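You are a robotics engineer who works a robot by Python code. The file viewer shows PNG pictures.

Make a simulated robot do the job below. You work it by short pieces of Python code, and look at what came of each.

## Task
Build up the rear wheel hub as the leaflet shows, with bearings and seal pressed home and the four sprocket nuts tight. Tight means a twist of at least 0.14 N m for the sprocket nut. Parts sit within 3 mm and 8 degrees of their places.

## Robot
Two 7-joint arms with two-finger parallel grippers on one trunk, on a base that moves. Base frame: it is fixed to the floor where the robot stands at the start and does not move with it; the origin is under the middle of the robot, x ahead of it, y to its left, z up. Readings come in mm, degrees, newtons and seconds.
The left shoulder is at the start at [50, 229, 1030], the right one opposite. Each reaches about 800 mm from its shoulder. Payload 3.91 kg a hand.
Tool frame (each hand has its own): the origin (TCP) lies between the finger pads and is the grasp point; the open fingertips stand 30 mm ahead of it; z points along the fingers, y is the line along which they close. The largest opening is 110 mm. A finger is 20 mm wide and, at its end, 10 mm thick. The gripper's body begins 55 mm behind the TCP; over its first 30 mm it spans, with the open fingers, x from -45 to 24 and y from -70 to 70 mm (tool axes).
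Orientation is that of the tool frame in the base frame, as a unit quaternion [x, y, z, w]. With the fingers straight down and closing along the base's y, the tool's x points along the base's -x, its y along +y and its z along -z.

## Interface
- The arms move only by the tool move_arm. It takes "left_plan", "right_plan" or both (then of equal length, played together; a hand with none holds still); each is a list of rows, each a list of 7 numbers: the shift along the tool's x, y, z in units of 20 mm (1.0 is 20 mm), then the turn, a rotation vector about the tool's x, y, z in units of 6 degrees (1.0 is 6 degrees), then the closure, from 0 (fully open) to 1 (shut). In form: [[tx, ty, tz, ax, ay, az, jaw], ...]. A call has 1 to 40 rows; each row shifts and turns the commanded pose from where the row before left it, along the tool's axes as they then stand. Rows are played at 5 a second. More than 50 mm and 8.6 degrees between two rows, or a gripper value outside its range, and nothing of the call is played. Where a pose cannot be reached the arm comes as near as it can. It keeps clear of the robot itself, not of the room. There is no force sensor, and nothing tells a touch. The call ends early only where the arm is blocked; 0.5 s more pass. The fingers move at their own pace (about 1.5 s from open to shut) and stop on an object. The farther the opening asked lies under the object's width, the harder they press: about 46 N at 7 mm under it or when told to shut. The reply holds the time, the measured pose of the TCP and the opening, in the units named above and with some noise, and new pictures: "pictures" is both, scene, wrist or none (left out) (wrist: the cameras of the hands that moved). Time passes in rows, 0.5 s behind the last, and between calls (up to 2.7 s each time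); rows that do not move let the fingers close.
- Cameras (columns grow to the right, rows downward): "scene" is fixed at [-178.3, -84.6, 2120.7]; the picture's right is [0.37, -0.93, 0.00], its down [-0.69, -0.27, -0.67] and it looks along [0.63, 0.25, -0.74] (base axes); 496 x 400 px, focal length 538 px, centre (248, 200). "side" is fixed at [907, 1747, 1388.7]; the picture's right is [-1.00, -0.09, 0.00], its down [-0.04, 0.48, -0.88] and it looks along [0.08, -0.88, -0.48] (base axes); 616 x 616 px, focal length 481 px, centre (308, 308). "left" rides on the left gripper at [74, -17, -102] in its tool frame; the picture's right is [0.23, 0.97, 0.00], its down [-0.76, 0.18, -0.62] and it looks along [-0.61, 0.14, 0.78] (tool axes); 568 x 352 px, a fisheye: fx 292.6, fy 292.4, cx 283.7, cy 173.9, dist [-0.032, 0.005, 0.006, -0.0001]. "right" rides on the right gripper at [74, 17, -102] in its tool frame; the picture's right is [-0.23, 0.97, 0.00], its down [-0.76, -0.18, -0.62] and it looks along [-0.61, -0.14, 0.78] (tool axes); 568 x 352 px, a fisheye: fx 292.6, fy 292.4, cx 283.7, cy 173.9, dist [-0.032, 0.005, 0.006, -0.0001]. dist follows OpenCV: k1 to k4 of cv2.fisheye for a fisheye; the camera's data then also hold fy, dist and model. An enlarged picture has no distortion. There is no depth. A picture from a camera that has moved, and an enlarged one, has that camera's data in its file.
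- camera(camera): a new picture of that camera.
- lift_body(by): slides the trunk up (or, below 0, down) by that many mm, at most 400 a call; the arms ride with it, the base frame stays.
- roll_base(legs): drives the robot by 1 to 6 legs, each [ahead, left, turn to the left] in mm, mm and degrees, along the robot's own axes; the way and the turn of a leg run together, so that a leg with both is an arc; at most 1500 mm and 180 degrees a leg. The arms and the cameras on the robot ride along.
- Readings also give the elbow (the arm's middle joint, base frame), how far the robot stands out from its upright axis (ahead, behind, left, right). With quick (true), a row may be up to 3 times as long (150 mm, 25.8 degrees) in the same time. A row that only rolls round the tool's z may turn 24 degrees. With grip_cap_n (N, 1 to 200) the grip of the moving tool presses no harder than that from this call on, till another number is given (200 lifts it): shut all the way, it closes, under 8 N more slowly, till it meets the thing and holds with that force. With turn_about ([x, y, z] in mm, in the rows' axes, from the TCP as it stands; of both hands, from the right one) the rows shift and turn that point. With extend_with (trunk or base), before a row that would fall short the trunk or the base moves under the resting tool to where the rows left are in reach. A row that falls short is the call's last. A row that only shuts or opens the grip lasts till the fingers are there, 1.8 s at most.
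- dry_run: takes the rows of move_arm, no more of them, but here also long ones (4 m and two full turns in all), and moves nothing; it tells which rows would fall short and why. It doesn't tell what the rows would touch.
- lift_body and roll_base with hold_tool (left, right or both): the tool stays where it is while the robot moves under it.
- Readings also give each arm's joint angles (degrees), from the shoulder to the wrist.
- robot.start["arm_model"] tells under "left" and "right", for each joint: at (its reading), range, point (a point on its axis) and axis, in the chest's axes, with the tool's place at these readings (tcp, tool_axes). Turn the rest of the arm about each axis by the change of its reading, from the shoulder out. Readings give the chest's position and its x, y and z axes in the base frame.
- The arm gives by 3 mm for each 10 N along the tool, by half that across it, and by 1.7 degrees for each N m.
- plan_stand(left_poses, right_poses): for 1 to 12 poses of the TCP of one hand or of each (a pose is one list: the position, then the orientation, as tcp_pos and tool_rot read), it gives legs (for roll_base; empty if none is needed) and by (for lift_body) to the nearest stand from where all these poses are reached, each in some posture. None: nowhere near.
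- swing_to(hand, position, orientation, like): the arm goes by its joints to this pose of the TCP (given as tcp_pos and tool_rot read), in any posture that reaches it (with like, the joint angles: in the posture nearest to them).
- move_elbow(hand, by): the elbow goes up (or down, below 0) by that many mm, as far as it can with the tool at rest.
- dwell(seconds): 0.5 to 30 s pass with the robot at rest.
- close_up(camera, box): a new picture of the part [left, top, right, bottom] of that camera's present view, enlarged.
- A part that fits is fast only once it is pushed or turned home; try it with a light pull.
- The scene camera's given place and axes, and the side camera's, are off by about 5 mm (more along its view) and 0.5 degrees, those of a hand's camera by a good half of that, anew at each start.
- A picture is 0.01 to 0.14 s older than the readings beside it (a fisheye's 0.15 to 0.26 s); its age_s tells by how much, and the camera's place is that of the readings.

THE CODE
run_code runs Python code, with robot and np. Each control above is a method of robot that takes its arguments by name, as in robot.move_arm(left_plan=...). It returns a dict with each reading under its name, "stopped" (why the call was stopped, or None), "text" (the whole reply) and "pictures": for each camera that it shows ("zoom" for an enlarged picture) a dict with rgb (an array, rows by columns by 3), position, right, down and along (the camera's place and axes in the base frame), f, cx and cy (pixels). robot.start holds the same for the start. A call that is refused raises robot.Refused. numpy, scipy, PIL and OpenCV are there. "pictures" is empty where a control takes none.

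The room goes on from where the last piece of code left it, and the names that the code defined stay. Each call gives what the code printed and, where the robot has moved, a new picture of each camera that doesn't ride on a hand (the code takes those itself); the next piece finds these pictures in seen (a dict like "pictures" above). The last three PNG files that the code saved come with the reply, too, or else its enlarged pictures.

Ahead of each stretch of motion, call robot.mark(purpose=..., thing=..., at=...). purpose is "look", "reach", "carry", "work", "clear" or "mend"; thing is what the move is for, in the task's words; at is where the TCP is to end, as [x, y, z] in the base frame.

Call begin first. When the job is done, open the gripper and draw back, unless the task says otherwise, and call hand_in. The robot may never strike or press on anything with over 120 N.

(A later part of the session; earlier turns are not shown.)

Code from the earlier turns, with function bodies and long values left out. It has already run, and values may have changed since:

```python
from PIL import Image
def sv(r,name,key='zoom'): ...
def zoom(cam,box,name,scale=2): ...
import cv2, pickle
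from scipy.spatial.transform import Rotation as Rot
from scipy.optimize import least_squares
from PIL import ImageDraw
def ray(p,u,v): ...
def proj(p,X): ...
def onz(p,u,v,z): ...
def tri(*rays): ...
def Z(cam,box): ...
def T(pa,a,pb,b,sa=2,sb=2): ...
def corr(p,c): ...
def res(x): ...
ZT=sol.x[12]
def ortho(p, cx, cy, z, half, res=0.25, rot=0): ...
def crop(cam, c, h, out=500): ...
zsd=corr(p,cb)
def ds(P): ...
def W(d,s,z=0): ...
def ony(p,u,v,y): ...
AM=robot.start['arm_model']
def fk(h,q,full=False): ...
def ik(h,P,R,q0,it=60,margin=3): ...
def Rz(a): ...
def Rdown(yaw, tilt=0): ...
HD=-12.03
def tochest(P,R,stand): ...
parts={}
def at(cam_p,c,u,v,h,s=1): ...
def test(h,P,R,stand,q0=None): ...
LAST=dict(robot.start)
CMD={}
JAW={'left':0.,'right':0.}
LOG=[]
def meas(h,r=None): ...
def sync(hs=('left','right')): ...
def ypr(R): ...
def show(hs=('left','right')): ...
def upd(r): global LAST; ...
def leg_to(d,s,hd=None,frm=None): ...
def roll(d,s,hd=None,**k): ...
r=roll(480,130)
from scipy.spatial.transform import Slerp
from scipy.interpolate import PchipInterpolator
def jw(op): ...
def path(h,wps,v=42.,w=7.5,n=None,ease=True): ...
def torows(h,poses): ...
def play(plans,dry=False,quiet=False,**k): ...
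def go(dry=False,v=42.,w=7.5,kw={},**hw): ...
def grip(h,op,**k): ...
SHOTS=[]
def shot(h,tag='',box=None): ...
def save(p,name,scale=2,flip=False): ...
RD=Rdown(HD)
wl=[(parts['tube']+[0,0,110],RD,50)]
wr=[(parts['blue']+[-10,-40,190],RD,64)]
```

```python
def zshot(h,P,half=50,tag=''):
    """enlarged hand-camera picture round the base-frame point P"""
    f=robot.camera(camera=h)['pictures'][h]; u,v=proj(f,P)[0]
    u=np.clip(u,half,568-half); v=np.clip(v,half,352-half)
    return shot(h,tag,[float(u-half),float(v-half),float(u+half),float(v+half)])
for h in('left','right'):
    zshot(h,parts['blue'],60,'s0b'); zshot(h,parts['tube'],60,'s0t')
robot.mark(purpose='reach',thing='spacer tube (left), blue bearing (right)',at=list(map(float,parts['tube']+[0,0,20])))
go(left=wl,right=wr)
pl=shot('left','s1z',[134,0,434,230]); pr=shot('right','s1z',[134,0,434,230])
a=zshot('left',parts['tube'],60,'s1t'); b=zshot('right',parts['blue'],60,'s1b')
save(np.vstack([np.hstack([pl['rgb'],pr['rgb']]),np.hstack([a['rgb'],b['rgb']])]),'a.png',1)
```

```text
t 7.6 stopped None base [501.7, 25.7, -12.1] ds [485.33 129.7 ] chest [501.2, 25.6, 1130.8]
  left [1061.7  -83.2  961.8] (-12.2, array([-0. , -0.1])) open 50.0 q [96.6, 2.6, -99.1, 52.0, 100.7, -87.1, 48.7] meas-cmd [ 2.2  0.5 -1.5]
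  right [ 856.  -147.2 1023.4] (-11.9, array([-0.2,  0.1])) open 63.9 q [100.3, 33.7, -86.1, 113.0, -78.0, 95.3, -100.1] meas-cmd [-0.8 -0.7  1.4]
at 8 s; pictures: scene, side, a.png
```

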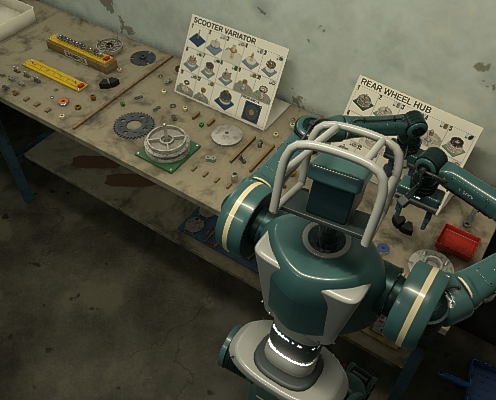

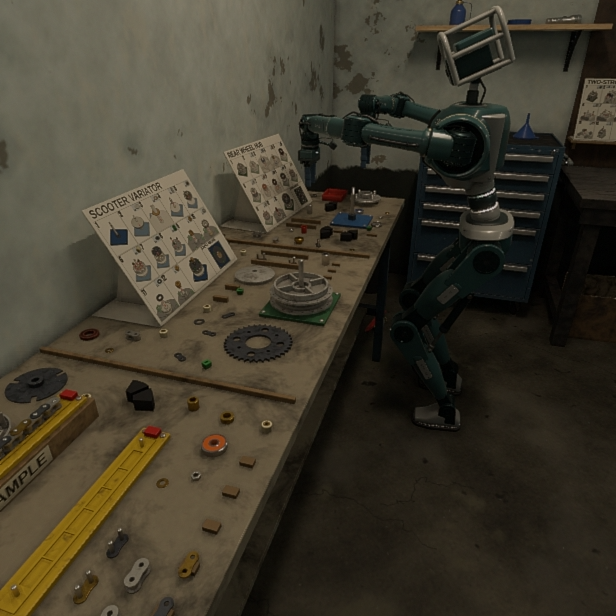

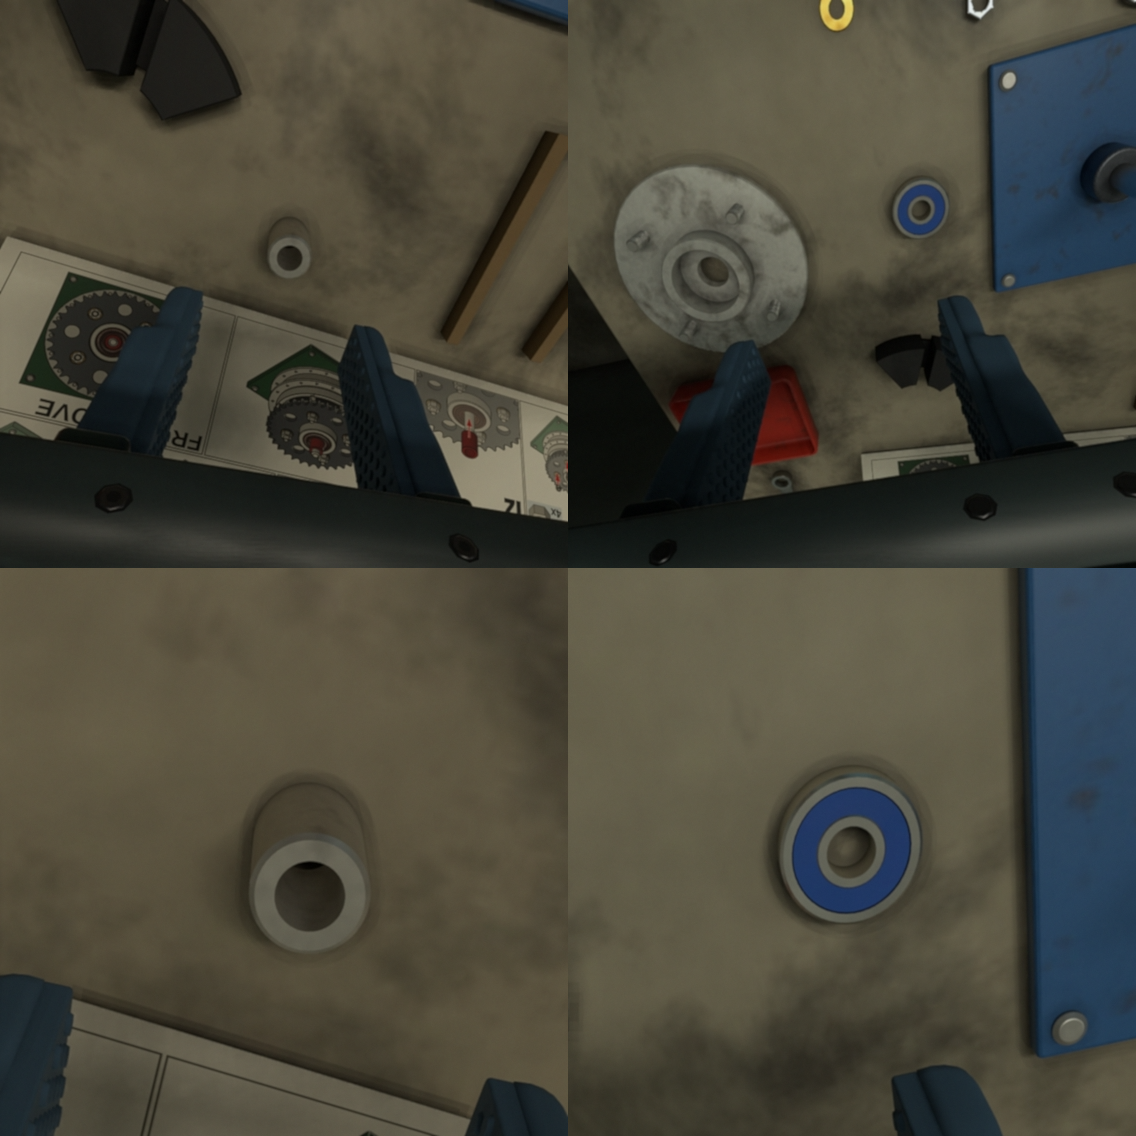

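```python
def camtool(p):
    P,R=p['tcp']; return R.T@(np.array(p['position'])-P), R.T@np.array([p['right'],p['down'],p['along']]).T
NOM={}
for h in('left','right'):
    L=[camtool(p) for p in SHOTS if p['hand']==h]
    NOM[h]=(np.mean([l[0] for l in L],0),Rot.from_matrix([l[1] for l in L]).mean().as_matrix())
    with np.printoptions(precision=4): print(h,NOM[h],np.std([l[0] for l in L],0))
HE={'left':np.zeros(6),'right':np.zeros(6)}
def tcam(p,he=None):
    """the picture's camera in the tool frame, with the hand-eye correction"""
    h=p['hand']; c=HE[h] if he is None else he; q=dict(p)
    R=Rot.from_rotvec(np.radians(c[3:])).as_matrix()@NOM[h][1]
    q['position']=NOM[h][0]+c[:3]; q['right'],q['down'],q['along']=R.T; return q
def wcam(p,pose=None,he=None):
    P,R=pose or p.get('pose') or p['tcp']; q=tcam(p,he)
    q['position']=P+R@q['position']
    for k in('right','down','along'): q[k]=R@q[k]
    return q
def draw(p,lines,scale=2,cols=None,w=1):
    im=Image.fromarray(p['rgb']); im=im.resize((int(im.width*scale),int(im.height*scale)),Image.LANCZOS); d=ImageDraw.Draw(im)
    for i,L in enumerate(lines):
        uv=(proj(p,L)+0.5)*scale-0.5; c=(cols[i] if cols else (255,0,0))
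        if len(uv)==1: d.ellipse([uv[0,0]-2,uv[0,1]-2,uv[0,0]+2,uv[0,1]+2],outline=c)
        else: d.line([tuple(x) for x in uv],fill=c,width=w)
    return np.array(im)
def fingers(op):
    L=[]
    for s in(-1,1):
        y=s*op/2; L.append(np.array([[10,y,0],[10,y,30],[-10,y,30],[-10,y,0]])); L.append(np.array([[10,y,30],[10,y+10*s,30],[10,y+10*s,0]]))
    return L
ims=[];FT={}
for h in('left','right'):
    P,R=meas(h);op=LAST[h+'_opening']; row=[]
    for s in(-1,1):
        p=zshot(h,P+R@np.array([3,s*(op/2+3),22]),28,'finger'); FT[h,s]=p
        q=tcam(p); q['rgb']=np.clip(p['rgb']*1.8,0,255).astype(np.uint8); row.append(draw(q,fingers(op),1.25))
    ims.append(np.hstack(row))
save(np.vstack(ims),'a.png',1)
```

```text
left (array([  73.3099,  -16.0942, -103.4837]), array([[ 0.2266, -0.7619, -0.6068],
       [ 0.974 ,  0.1772,  0.1412],
       [-0.0001, -0.623 ,  0.7822]])) [0.1121 0.0726 0.1413]
right (array([  74.5392,   16.4691, -102.8214]), array([[-0.2262, -0.762 , -0.6068],
       [ 0.9741, -0.1777, -0.14  ],
       [-0.0011, -0.6228,  0.7824]])) [0.4871 0.9103 1.1012]
at 8 s; pictures: a.png
```

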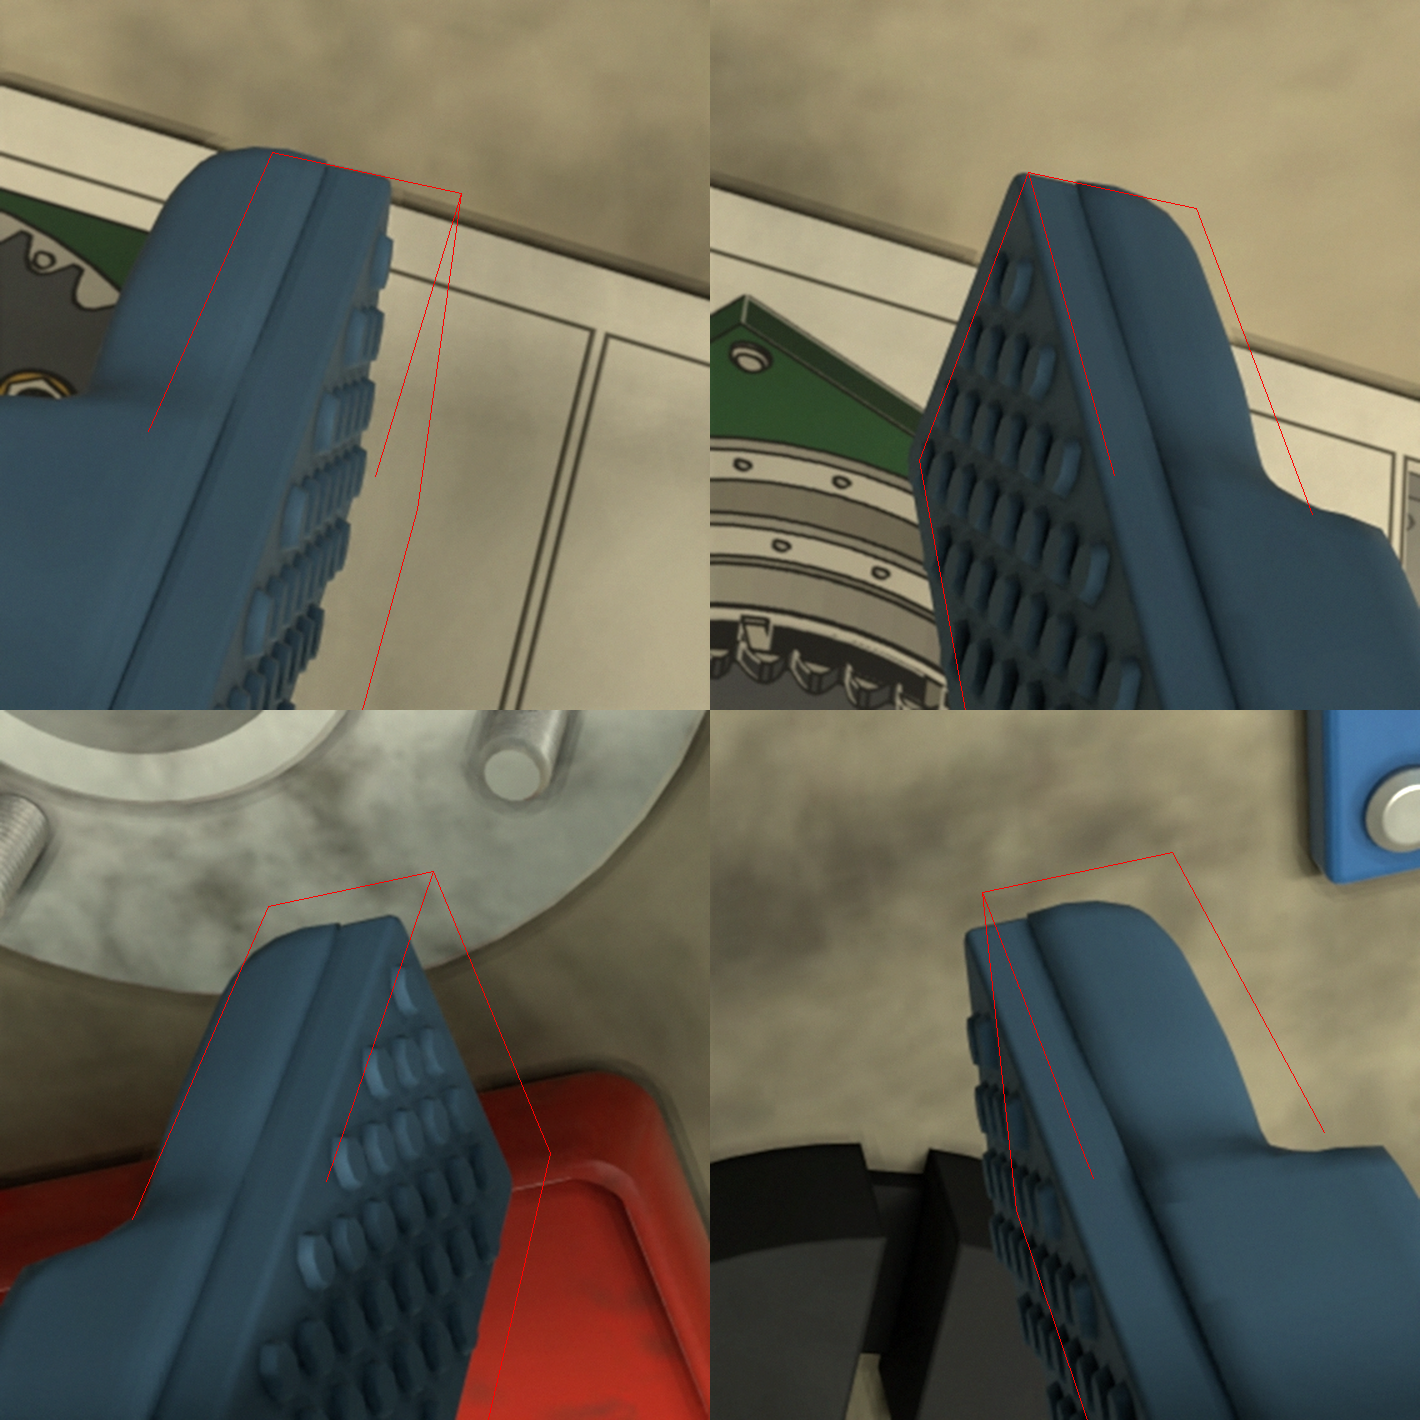

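```python
def find(h,tag): return [p for p in SHOTS if p['hand']==h and p['tag']==tag][-1]
def sub(p,u,v,half,out=600,gain=1.6):
    """a window of a pinhole picture as a picture of its own"""
    k=out/(2*half); q=dict(p)
    M=np.array([[k,0,-(u-half)*k],[0,k,-(v-half)*k]])
    q['rgb']=np.clip(cv2.warpAffine(np.ascontiguousarray(p['rgb']),M,(out,out),flags=cv2.INTER_CUBIC)*gain,0,255).astype(np.uint8)
    q['f']=p['f']*k;q['cx']=(p['cx']-u+half)*k;q['cy']=(p['cy']-v+half)*k; 
    if 'fy' in p: q['fy']=p['fy']*k
    return q
ims=[];F0={}
for h in('left','right'):
    p=find(h,'s0z'); row=[]
    for s in(-1,1):
        u,v=proj(tcam(p),[0,s*55,30])[0]; q=sub(p,u,v,50); F0[h,s]=q; row.append(draw(tcam(q),fingers(110),1))
    ims.append(np.hstack(row))
save(np.vstack(ims),'a.png',1)
print(p['f'],p['cx'],p['cy'],FT['left',1]['f'],FT['left',1]['cx'],FT['left',1]['cy'])
```

```text
423.7 283.1 402.9 2118.9 -110.9 531.7
at 8 s; pictures: a.png
```

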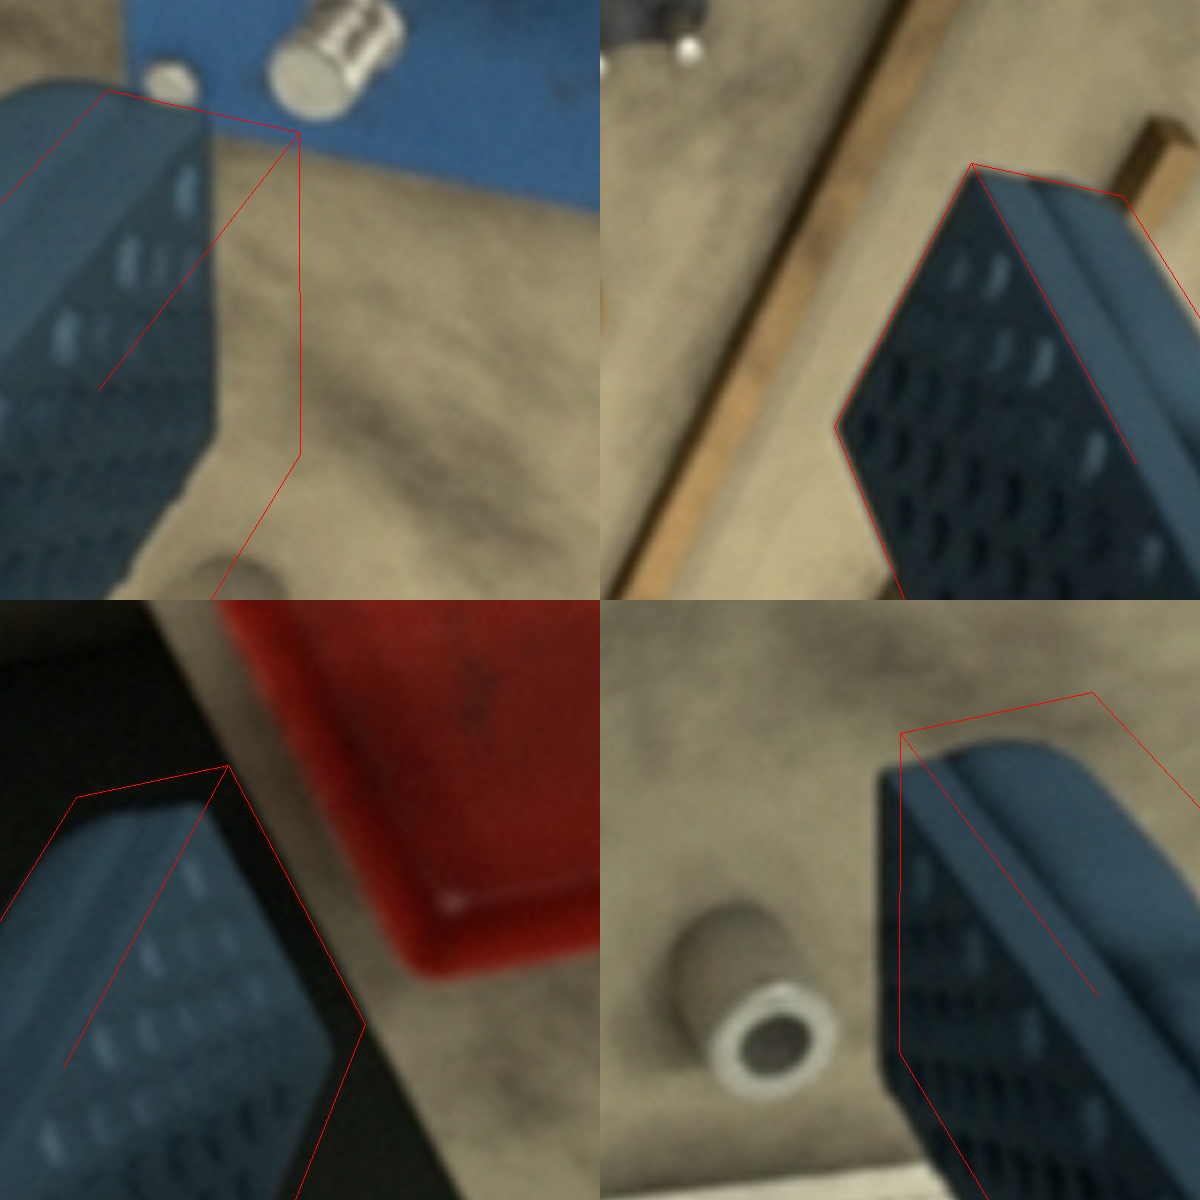

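```python
FOBS=[] # (picture, point in the tool frame as (sx, s, opening), pixel)
def fo(p,sx,s,op,u,v,k=1): FOBS.append((p,(sx,s,op),np.array([(u+.5)/k-.5,(v+.5)/k-.5])))
fo(FT['left',-1],1,-1,50,393,179,1.25); fo(FT['left',1],1,1,50,308,171,1.25); fo(FT['left',1],-1,1,50,197,460,1.25)
fo(FT['right',-1],1,-1,64,400,204,1.25); fo(FT['right',-1],-1,-1,64,514,468,1.25); fo(FT['right',1],1,1,64,254,221,1.25)
fo(F0['left',-1],1,-1,110,212,113); fo(F0['left',-1],-1,-1,110,217,437); fo(F0['left',1],1,1,110,373,167); fo(F0['left',1],-1,1,110,236,428)
fo(F0['right',-1],1,-1,110,203,199); fo(F0['right',-1],-1,-1,110,336,453); fo(F0['right',1],1,1,110,278,173); fo(F0['right',1],-1,1,110,280,487)
def orthomap(p,cx,cy,z,half,res):
    n=int(2*half/res); U,V=np.meshgrid((np.arange(n)-n/2)*res,(np.arange(n)-n/2)*res)
    X=np.stack([cx-V,cy-U,np.full_like(U,z)],-1); uv=proj(p,X.reshape(-1,3)).reshape(n,n,2).astype(np.float32)
    return X,uv
def handmask(p):
    # pixels that show the gripper itself
    q=tcam(p); m=np.zeros(p['rgb'].shape[:2],np.uint8); op=p['opening']
    from itertools import product
    for s in(-1,1):
        pts=np.array(list(product((-15,15),(s*(op/2-4),s*(op/2+22)),(-60,34))),float)
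        cv2.fillConvexPoly(m,cv2.convexHull(proj(q,pts).astype(np.int32)),1)
    pts=np.array(list(product((-20,26),(-75,75),(-53,-70))),float); cv2.fillConvexPoly(m,cv2.convexHull(np.clip(proj(q,pts),-2e4,2e4).astype(np.int32)),1)
    return m
def match(pa,pb,c,half,res=0.5,z=None,win=24,sr=14,step=20,minc=0.8):
    z=ZT if z is None else z; O=[]
    for p in(pa,pb):
        w=wcam(p) if 'hand' in p else p; X,uv=orthomap(w,c[0],c[1],z,half,res)
        g=cv2.remap(cv2.cvtColor(p['rgb'],cv2.COLOR_RGB2GRAY).astype(np.float32),uv[...,0],uv[...,1],cv2.INTER_LINEAR)
        m=cv2.remap((1-handmask(p)) if 'hand' in p else np.ones(p['rgb'].shape[:2],np.uint8),uv[...,0],uv[...,1],cv2.INTER_NEAREST)
        g=cv2.GaussianBlur(g,(0,0),1.2); O.append((g,m,X,w))
    (ga,ma,X,wa),(gb,mb,_,wb)=O; out=[]; n=len(ga); b=win+sr
    for i in range(b,n-b,step):
        for j in range(b,n-b,step):
            if not(ma[i-win:i+win+1,j-win:j+win+1].all() and mb[i-b:i+b+1,j-b:j+b+1].all()): continue
            t=ga[i-win:i+win+1,j-win:j+win+1]; gy,gx=np.gradient(t); ev=np.linalg.eigvalsh([[np.mean(gx*gx),np.mean(gx*gy)],[np.mean(gx*gy),np.mean(gy*gy)]])
            if ev[0]<0.05 or ev[0]/ev[1]<0.25: continue
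            C=cv2.matchTemplate(gb[i-b:i+b+1,j-b:j+b+1],t,cv2.TM_CCOEFF_NORMED); _,mx,_,(x,y)=cv2.minMaxLoc(C)
            if mx<minc or x in(0,2*sr) or y in(0,2*sr): continue
            dx=0.5*(C[y,x-1]-C[y,x+1])/(C[y,x-1]-2*mx+C[y,x+1]); dy=0.5*(C[y-1,x]-C[y+1,x])/(C[y-1,x]-2*mx+C[y+1,x])
            Xa=X[i,j]; Xb=Xa+res*np.array([-(y+dy-sr),-(x+dx-sr),0])
            out.append((proj(wa,Xa)[0],proj(wb,Xb)[0],Xa,mx))
    return out
MT=[]
wide=[p for p in SHOTS if p['tag'] in('s0z','s1z')]
for i in range(len(wide)):
    for j in range(i+1,len(wide)):
        m=match(wide[i],wide[j],(950,-80),300,res=0.8,win=18,step=24,minc=0.9); print(wide[i]['hand'],wide[i]['tag'],wide[j]['hand'],wide[j]['tag'],len(m))
        if m: MT.append((wide[i],wide[j],m))
```

```text
left s0z right s0z 9
left s0z left s1z 7
left s0z right s1z 4
right s0z left s1z 7
right s0z right s1z 29
left s1z right s1z 4
at 8 s; pictures: none, as the robot has not moved
```

```python
from scipy.sparse import lil_matrix
CAMNOM={h:(np.array([74.,-17 if h=='left' else 17,-102.5]),NOM[h][1]) for h in NOM}
def station(p): return (p['hand'],p['n'])
def pert(pose,d): return pose[0]+d[:3],Rot.from_rotvec(np.radians(d[3:])).as_matrix()@pose[1]
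def bundle(MT,PTS=[],verbose=True):
    sts={}
    for a,b,m in MT:
        for p in(a,b):
            if 'hand' in p: sts.setdefault(station(p),p['tcp'])
    for L in PTS:
        for p,uv in L:
            if 'hand' in p: sts.setdefault(station(p),p['tcp'])
    keys=list(sts)
    def cam(p,x):
        if 'hand' not in p: return p
        i=keys.index(station(p)); return wcam(p,pert(sts[station(p)],x[15+6*i:21+6*i]),x[:6] if p['hand']=='left' else x[6:12])
    def rays(w,uv):
        d=np.array(w['along'])+np.outer((uv[:,0]-w['cx'])/w['f'],w['right'])+np.outer((uv[:,1]-w['cy'])/w['f'],w['down']); return w['position'],d
    def f(x):
        r=[x[0:3]/2.5,x[3:6]/0.3,x[6:9]/2.5,x[9:12]/0.3,[(x[12]-0.6)/0.5,(x[13]-ZT)/5,(x[14]-10)/0.4]]
        for i in range(len(keys)): r.append(x[15+6*i:21+6*i]/np.array([.5,.5,.5,.1,.1,.1]))
        for p,(sx,s,op),uv in FOBS:
            q=tcam(p,x[:6] if p['hand']=='left' else x[6:12]); r.append((proj(q,[sx*x[14],s*(op/2+x[12]),30])[0]-uv)/p['f']*150/0.12)
        for a,b,m in MT:
            P=[]
            for k,p in enumerate((a,b)):
                o,d=rays(cam(p,x),np.array([e[k] for e in m])); P.append(o+d*((x[13]-o[2])/d[:,2])[:,None])
            e=(P[0]-P[1])[:,:2].ravel()/0.3; r.append(np.sign(e)*np.sqrt(2*np.log1p(e*e/2)))
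        for L in PTS:
            rs=[ray(cam(p,x),*uv) for p,uv in L]; X,_=tri(*rs)
            for o,d in rs: r.append(np.cross(X-o,d)/0.2)
        return np.concatenate(r)
    x0=np.r_[HE['left'],HE['right'],0.6,ZT,10,np.zeros(6*len(keys))]
    s=least_squares(f,x0,diff_step=None,x_scale=np.r_[[1,1,1,.2,.2,.2]*2,1,1,1,[1,1,1,.2,.2,.2]*len(keys)],max_nfev=40); x=s.x
    sd_=np.sqrt(np.diag(np.linalg.inv(s.jac.T@s.jac)))
    if verbose:
        print('cost',s.cost,len(s.fun)); print('left',x[:6],sd_[:6]); print('right',x[6:12],sd_[6:12]); print('pad,ZT,halfw',x[12:15],sd_[12:15])
        for i,k in enumerate(keys): print(k,x[15+6*i:21+6*i])
    return x,{k:pert(sts[k],x[15+6*i:21+6*i]) for i,k in enumerate(keys)}
MT=[]
for i in range(len(wide)):
    for j in range(i+1,len(wide)):
        m=match(wide[i],wide[j],(950,-50),330,res=0.8,win=16,sr=10,step=12,minc=0.85); print(len(m),end=' ')
        if m: MT.append((wide[i],wide[j],m))
x,poses=bundle(MT)
```

```text
42 45 24 33 154 23 cost 1085.4592699247955 709
left [-1.26  1.88  4.24 -0.17 -0.35 -0.23] [0.31 0.26 0.34 0.08 0.11 0.06]
right [ 2.34  1.61  0.42 -0.07 -0.23 -0.13] [0.31 0.31 0.35 0.09 0.11 0.06]
pad,ZT,halfw [  0.76 820.25   9.8 ] [0.11 0.8  0.04]
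('left', 2) [ 0.45 -0.13  0.18 -0.11  0.01  0.04]
('right', 2) [ 0.96 -0.19  0.43 -0.02  0.13 -0.07]
('left', 3) [-0.79 -0.36  1.02  0.04 -0.02  0.12]
('right', 3) [-0.62  0.67 -1.63  0.11 -0.23  0.02]
at 8 s; pictures: none, as the robot has not moved
```

```python
def match(pa,pb,c,half,res=0.5,z=None,win=24,sr=14,step=20,minc=0.8,dbg=False):
    z=ZT if z is None else z; O=[]
    for p in(pa,pb):
        w=wcam(p) if 'hand' in p else p; X,uv=orthomap(w,c[0],c[1],z,half,res)
        rgb=cv2.GaussianBlur(p['rgb'].astype(np.float32),(0,0),1.0); G=rgb.mean(2)+1
        gm=np.hypot(cv2.Sobel(np.log(G),-1,1,0),cv2.Sobel(np.log(G),-1,0,1))/8
        ch=rgb/G[...,None]; ok=(gm<0.035)&(np.abs(ch[...,0]-ch[...,2]-0.3)<0.17)&(G>30)
        if 'hand' in p: ok&=handmask(p)==0
        ok=cv2.erode(ok.astype(np.uint8),np.ones((3,3),np.uint8))
        g=cv2.remap(np.log(G),uv[...,0],uv[...,1],cv2.INTER_LINEAR); m=cv2.remap(ok,uv[...,0],uv[...,1],cv2.INTER_NEAREST)
        mf=m.astype(np.float32); g=cv2.GaussianBlur(g,(0,0),1.0/res)-cv2.GaussianBlur(g*mf,(0,0),6/res)/(cv2.GaussianBlur(mf,(0,0),6/res)+1e-6); O.append((g*mf,m,X,w))
    (ga,ma,X,wa),(gb,mb,_,wb)=O; out=[]; n=len(ga); b=win+sr
    if dbg: save(np.clip(np.hstack([ga,gb])*900+128,0,255).astype(np.uint8),'a.png',1)
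    for i in range(b,n-b,step):
        for j in range(b,n-b,step):
            if ma[i-win:i+win+1,j-win:j+win+1].mean()<0.98 or mb[i-win:i+win+1,j-win:j+win+1].mean()<0.98: continue
            t=ga[i-win:i+win+1,j-win:j+win+1]
            C=cv2.matchTemplate(gb[i-b:i+b+1,j-b:j+b+1],t,cv2.TM_CCOEFF_NORMED); _,mx,_,(x,y)=cv2.minMaxLoc(C)
            if mx<minc or x in(0,2*sr) or y in(0,2*sr): continue
            g_=np.array([C[y,x+1]-C[y,x-1],C[y+1,x]-C[y-1,x]])/2; hxy=(C[y+1,x+1]+C[y-1,x-1]-C[y+1,x-1]-C[y-1,x+1])/4
            H=np.array([[C[y,x-1]-2*mx+C[y,x+1],hxy],[hxy,C[y-1,x]-2*mx+C[y+1,x]]]); dx,dy=-np.linalg.solve(H,g_)
            if max(abs(dx),abs(dy))>1: continue
            Xa=X[i,j]; Xb=Xa+res*np.array([-(y+dy-sr),-(x+dx-sr),0])
            out.append((proj(wa,Xa)[0],proj(wb,Xb)[0],Xa,mx))
    return out
HE['left']=x[:6].copy();HE['right']=x[6:12].copy()
MT=[]
for i in range(len(wide)):
    for j in range(i+1,len(wide)):
        m=match(wide[i],wide[j],(950,-50),330,res=0.8,win=18,sr=6,step=18,minc=0.8,dbg=(i,j)==(1,3)); print(len(m),end=' ')
        if m: MT.append((wide[i],wide[j],m))
x,poses=bundle(MT)
```

```text
9 6 8 11 53 12 cost 92.82619257685529 265
left [-1.63  2.04  4.08 -0.11 -0.2  -0.22] [0.33 0.3  0.35 0.1  0.12 0.06]
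right [ 1.85  1.75  0.06 -0.03 -0.01 -0.1 ] [0.32 0.31 0.36 0.09 0.11 0.07]
pad,ZT,halfw [  0.77 818.68   9.78] [0.11 0.83 0.04]
('left', 2) [ 0.41 -0.16  0.3  -0.07 -0.04  0.11]
('right', 2) [ 0.21 -0.26  0.84 -0.01 -0.02 -0.02]
('left', 3) [-0.63 -0.31 -0.17 -0.03  0.05  0.08]
('right', 3) [ 0.    0.73 -0.97  0.11 -0.04 -0.07]
at 8 s; pictures: a.png
```

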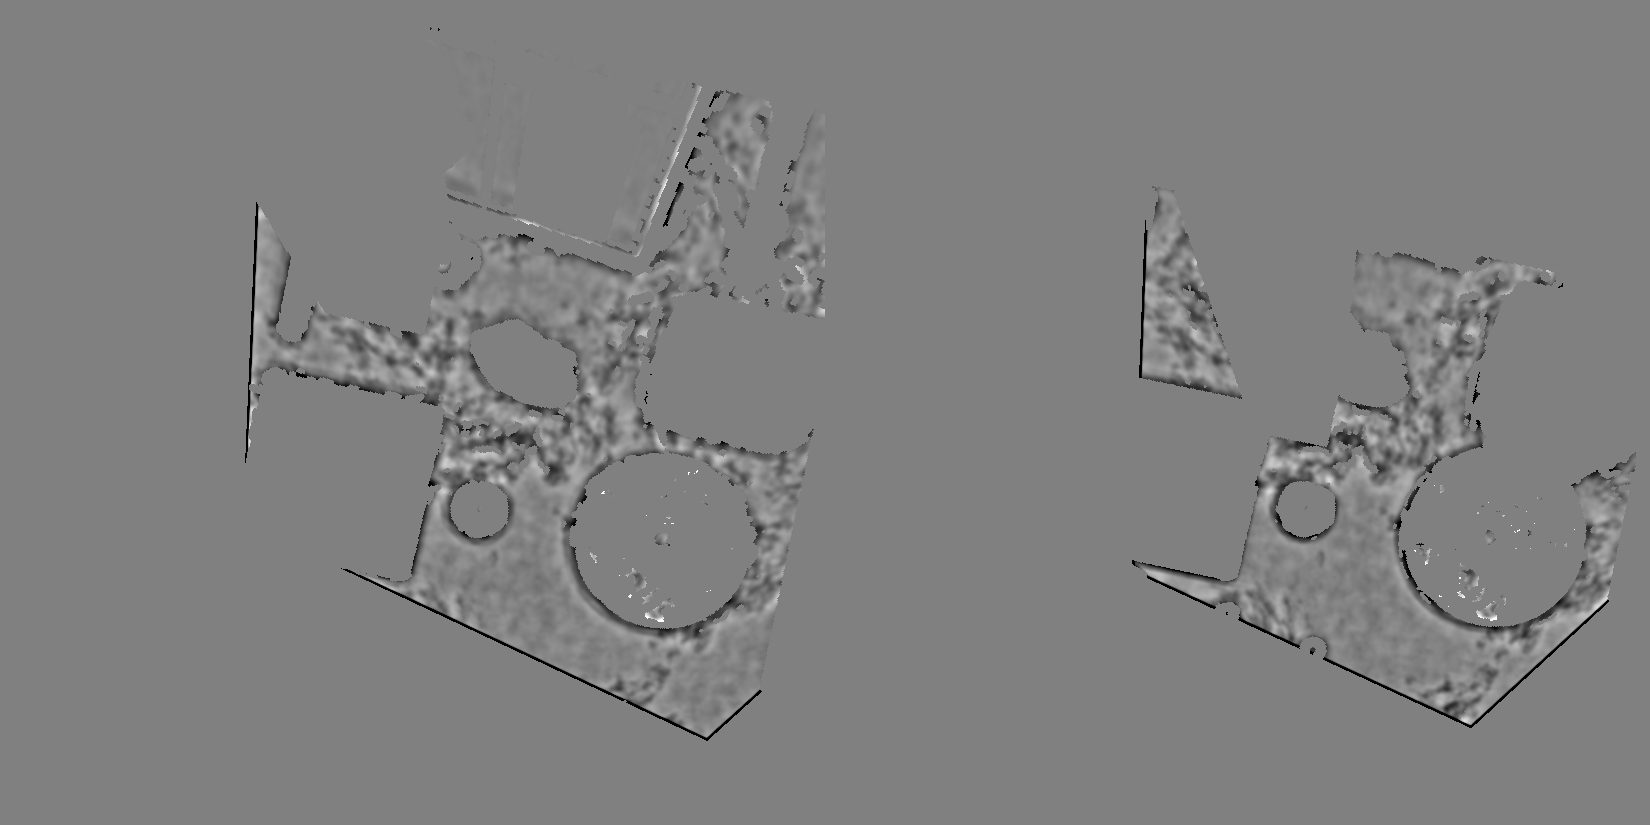

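```python
from scipy.ndimage import map_coordinates
HE['left']=x[:6].copy();HE['right']=x[6:12].copy(); ZT=818.8
def setposes(poses):
    for p in SHOTS:
        if station(p) in poses: p['pose']=poses[station(p)]
setposes(poses)
def circ(C,r,n=73,a0=0,a1=360):
    a=np.radians(np.linspace(a0,a1,n)); return np.array(C,float)+np.stack([r*np.cos(a),r*np.sin(a),0*a],1)
def cfit(w,C,r,sw=2.0,sign=0,arc=(0,360),fixr=False,chan=None,it=3,n=90):
    """fits a level circle at the height C[2] to edges; sign>0: brighter outside"""
    im=w['rgb'].astype(np.float32); im=im.mean(2) if chan is None else im@np.array(chan,np.float32)
    im=cv2.GaussianBlur(im,(0,0),1.0); C=np.array(C,float); a=np.radians(np.linspace(arc[0],arc[1],n,endpoint=False)); U=np.stack([np.cos(a),np.sin(a),0*a],1)
    for k in range(it):
        t=np.linspace(-sw,sw,61); X=C+U[:,None]*(r+t)[None,:,None]; uv=proj(w,X.reshape(-1,3))
        v=map_coordinates(im,[uv[:,1],uv[:,0]],order=3,mode='nearest').reshape(n,-1); g=np.gradient(v,axis=1); g=np.abs(g) if sign==0 else g*sign
        j=g[:,1:-1].argmax(1)+1; i=np.arange(n); st=g[i,j]; off=np.clip(0.5*(g[i,j-1]-g[i,j+1])/(g[i,j-1]-2*st+g[i,j+1]-1e-9),-1,1)
        E=(C+U*(r+t[j]+off*(t[1]-t[0]))[:,None])[:,:2]; ok=st>0.25*np.median(st)
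        s=least_squares(lambda z:np.linalg.norm(E[ok]-z[:2],axis=1)-(r if fixr else z[2]),[C[0],C[1],r],loss='cauchy',f_scale=0.12)
        C[:2]=s.x[:2]; r=r if fixr else s.x[2]; sw=max(sw*0.5,0.6)
    return C,r,float(np.median(np.abs(s.fun)))
def cam_of(p): return wcam(p) if 'hand' in p else p
def cmulti(ps,C,r,**k):
    rs=[]
    for p in ps:
        w=cam_of(p); c,rr,e=cfit(w,C,r,**k); print('  ',p.get('hand'),p.get('tag'),c,round(rr,2),round(e,3)); d=c-w['position']; rs.append((w['position'],d/np.linalg.norm(d)))
    if len(rs)>1: X,e=tri(*rs); print('  tri',X,e); return X
    return c
X=cmulti([find('left','s0t'),find('right','s0t'),find('left','s1t')],[1059.5,-83.7,853],6.4,sw=3,sign=1)
X=cmulti([find('left','s0b'),find('right','s0b'),find('right','s1b')],[866.8,-106.5,831],15.3,sw=3,sign=-1,chan=(-1,0,1))
w=wcam(find('right','s1b')); a=draw(w,[circ(X,r) for r in(6.3,18.5)]+[circ([X[0],X[1],ZT],18.5)],1.4)
w=wcam(find('left','s1t')); c=cfit(w,[1059.5,-83.7,853],6.4,sw=3,sign=1)[0]; b=draw(w,[circ(c,r) for r in(6.4,11)]+[circ([c[0],c[1],ZT],11)],1.4)
save(np.hstack([a,b]),'a.png',1)
```

```text
left s0t [1061.88  -82.89  853.  ] 7.41 0.716
   right s0t [1057.1   -83.11  853.  ] 8.61 0.554
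   left s1t [1057.62  -83.98  853.  ] 6.14 0.441
  tri [1058.78  -83.11  853.08] [2.69, 1.46, 1.42]
   left s0b [ 870.52 -101.45  831.  ] 15.35 0.063
   right s0b [ 869.55 -106.48  831.  ] 17.21 0.491
   right s1b [ 869.55 -102.98  831.  ] 16.6 0.258
  tri [ 871.14 -104.48  825.37] [0.72, 1.98, 1.7]
at 8 s; pictures: a.png
```

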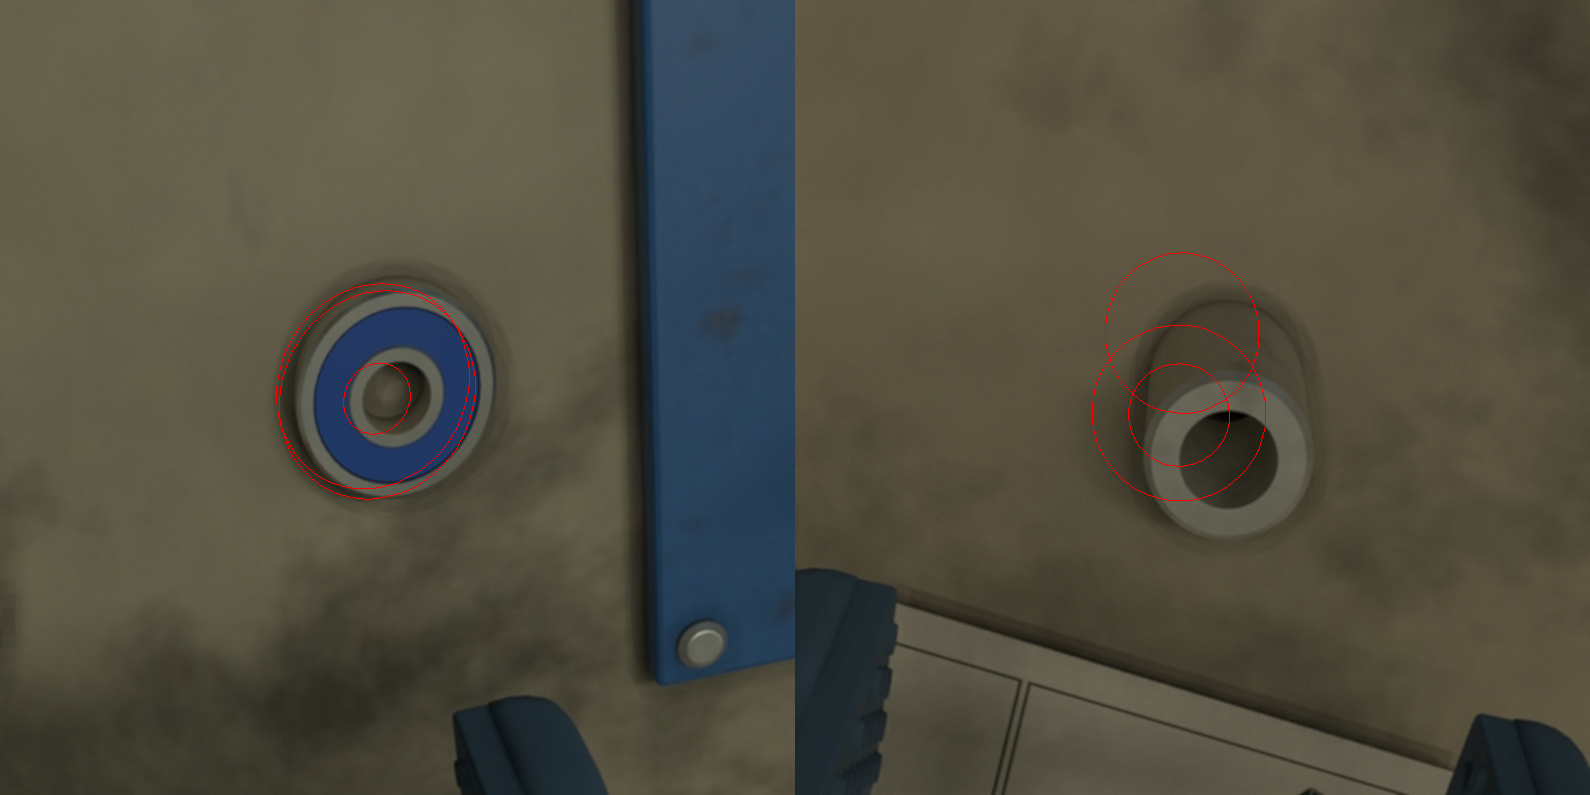

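```python
def coarse(w,C,r,rng=8,sign=0,chan=None,arc=(0,360),st=0.4):
    im=w['rgb'].astype(np.float32); im=im.mean(2) if chan is None else im@np.array(chan,np.float32)
    half=r+rng+3; X,uv=orthomap(w,C[0],C[1],C[2],half,0.2); g=cv2.GaussianBlur(cv2.remap(im,uv[...,0],uv[...,1],cv2.INTER_LINEAR,borderMode=cv2.BORDER_REPLICATE),(0,0),1.8); n=len(g)
    a=np.radians(np.linspace(arc[0],arc[1],48,endpoint=False)); o=np.arange(-rng,rng+.01,st); DX,DY=np.meshgrid(o,o,indexing='ij')
    def smp(rr): return map_coordinates(g,[n/2-(DX[...,None]+rr*np.cos(a))/0.2,n/2-(DY[...,None]+rr*np.sin(a))/0.2],order=1)
    d=smp(r+0.5)-smp(r-0.5); d=np.abs(d) if sign==0 else d*sign; sc_=(np.sign(d)*np.sqrt(np.abs(d))).mean(-1); i=np.unravel_index(sc_.argmax(),sc_.shape)
    return np.array([C[0]+DX[i],C[1]+DY[i],C[2]])
def cfind(w,C,r,rng=8,sw=1.2,**k):
    return cfit(w,coarse(w,C,r,rng,k.get('sign',0),k.get('chan'),k.get('arc',(0,360))),r,sw=sw,**k)
def cmulti(ps,C,r,**k):
    rs=[]
    for p in ps:
        w=cam_of(p); c,rr,e=cfind(w,C,r,**k); print('  ',p.get('hand'),p.get('tag'),c,round(rr,2),round(e,3)); d=c-w['position']; rs.append((w['position'],d/np.linalg.norm(d)))
    if len(rs)>1: X,e=tri(*rs); print('  tri',X,e); return X
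    return c
Xt=cmulti([find('left','s0t'),find('right','s0t'),find('left','s1t')],[1062,-80,853],6.4,sign=1)
Xb=cmulti([find('left','s0b'),find('right','s0b'),find('right','s1b')],[870,-102,831],15.3,sign=-1,chan=(-1,0,1))
w=wcam(find('right','s1b')); a=draw(w,[circ(Xb,r) for r in(6.3,18.5)]+[circ([Xb[0],Xb[1],ZT],18.5)],1.4)
w=wcam(find('left','s1t')); c=Xt; b=draw(w,[circ(c,r) for r in(6.4,11)]+[circ([c[0],c[1],ZT],11)],1.4)
save(np.hstack([a,b]),'a.png',1)
for h in CMD: print(h,poses[h,3][0],CMD[h][0],ypr(poses[h,3][1]))
```

```text
left s0t [1063.7   -77.58  853.  ] 6.28 0.019
   right s0t [1063.27  -77.69  853.  ] 6.31 0.01
   left s1t [1063.13  -77.57  853.  ] 6.35 0.008
  tri [1063.31  -77.58  853.08] [0.29, 0.14, 0.2]
   left s0b [ 870.67 -101.25  831.  ] 15.24 0.028
   right s0b [ 870.82 -101.28  831.  ] 15.19 0.009
   right s1b [ 870.8  -101.31  831.  ] 15.22 0.009
  tri [ 870.78 -101.29  830.92] [0.09, 0.06, 0.04]
left [1061.07  -83.51  961.63] [1059.5  -83.7  963.3] (-12.1, array([-0.1, -0.1]))
right [ 856.   -146.47 1022.43] [ 856.8 -146.5 1022. ] (-12.0, array([-0.2,  0.3]))
at 8 s; pictures: a.png
```

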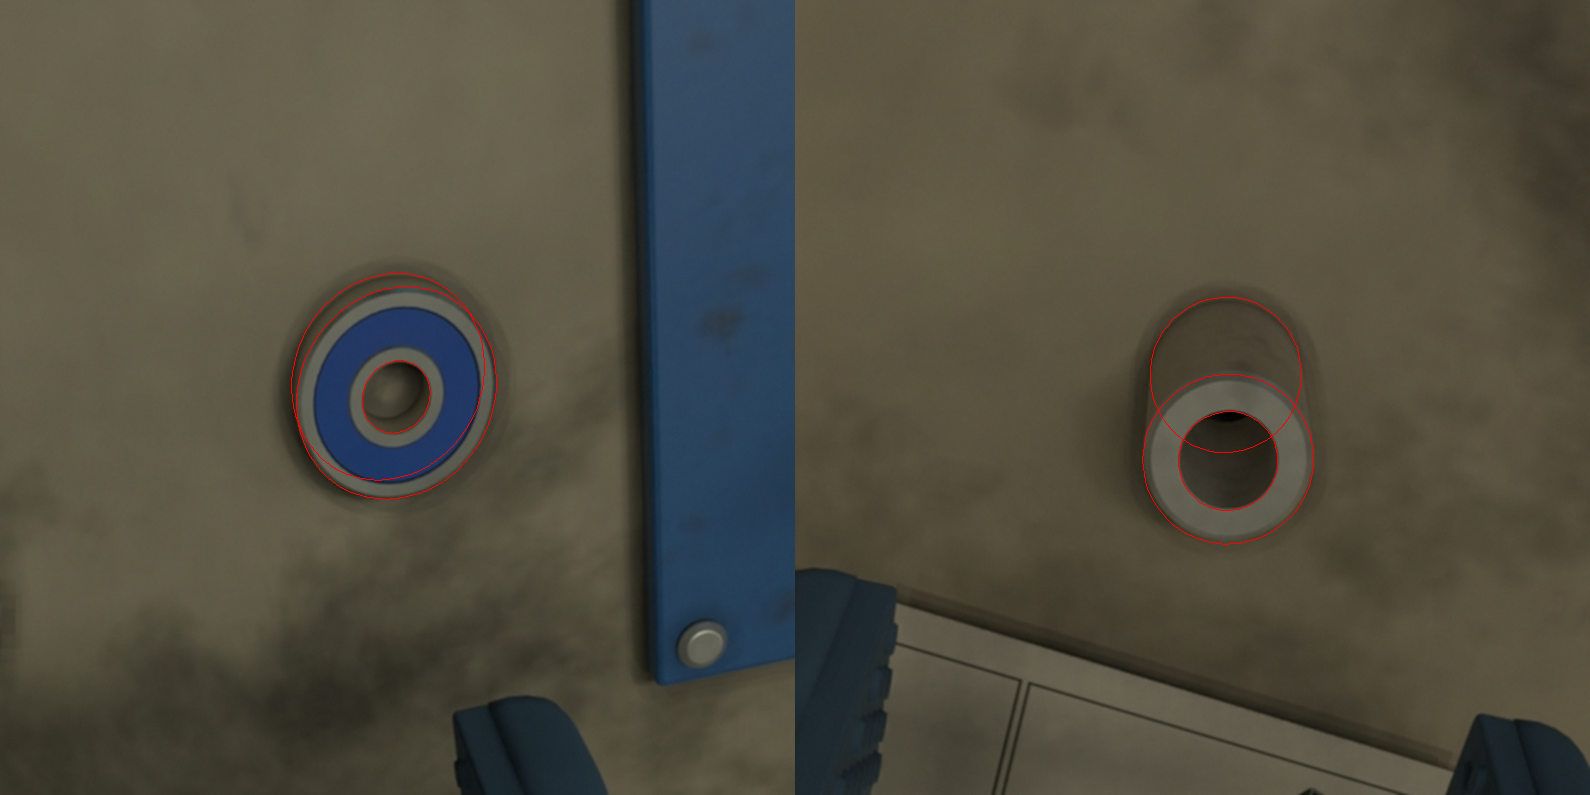

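```python
for h in CMD: CMD[h]=(poses[h,3][0].copy(),CMD[h][1])
def tipat(P,z): return np.array([P[0],P[1],z+30.])
robot.mark(purpose='reach',thing='spacer tube',at=list(map(float,tipat(Xt,843))))
go(left=[(tipat(Xt,875),RD,42),(tipat(Xt,843),RD,38)],v=30)
p=zshot('left',Xt,50,'s2t'); 
c,rr,e=cfind(tcam(p) if False else wcam(p),Xt,6.35,sign=1); P,R=meas('left'); print('tube in tool',R.T@(c-P),rr,e)
save(p,'a.png',1.3)
```

```text
t 8.8 stopped None base [501.7, 25.7, -12.1] ds [485.33 129.7 ] chest [499.2, 25.5, 1130.9]
  left [1064.   -77.3  883.5] (-11.9, array([0.4, 0.2])) open 37.4 q [89.5, 2.5, -102.9, 51.0, 97.5, -79.8, 48.1] meas-cmd [ 0.69  0.28 10.5 ]
tube in tool [ 8.13 -3.11 30.36] 5.9898861638780705 0.28801314691352964
at 9 s; pictures: scene, side, a.png
```

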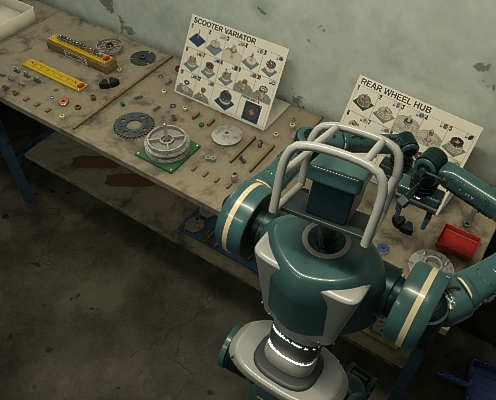

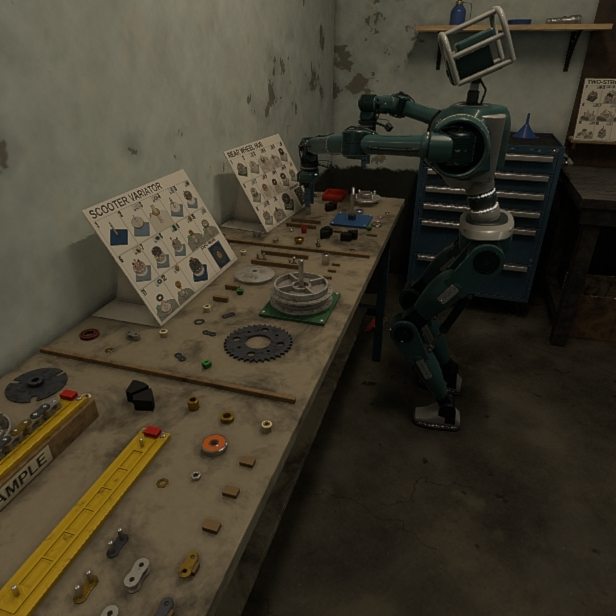

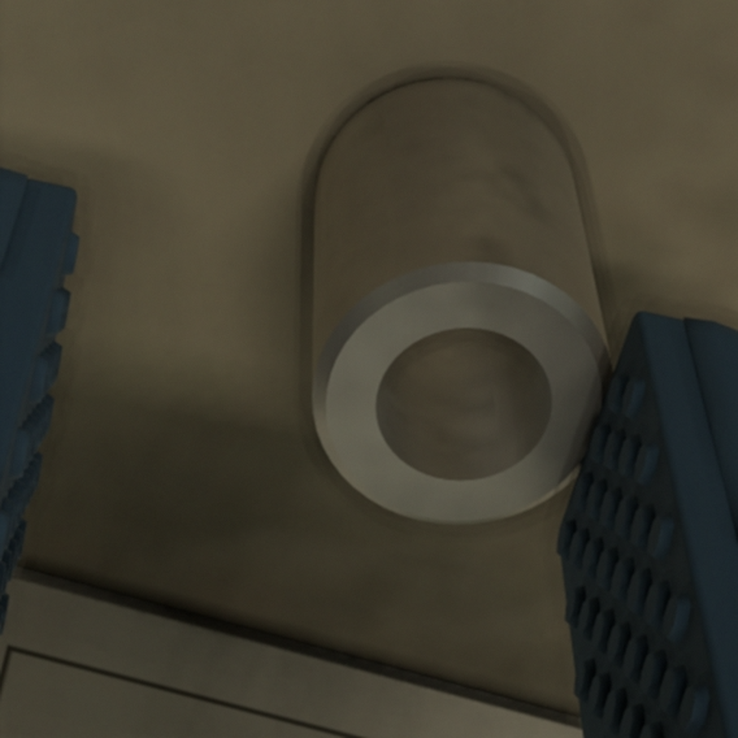

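```python
r=robot.camera(camera='left'); f=r['pictures']['left']; print(r['text'],f['position'],f['age_s'],p['position'],p['age_s'])
p2=zshot('left',Xt,50,'s2t'); print(p2['position'],p2['age_s'])
save(np.hstack([p['rgb'],p2['rgb']]),'a.png',1.3)
zoom('side',[270,120,372,222],'b.png',1.5 if 0 else 2)
```

```text
taken [987.6 -79.2 985.4] 0.231 [987.6 -79.2 985.4] 0.231
[987.6 -79.2 985.4] 0.231
at 9 s; pictures: a.png, b.png
```

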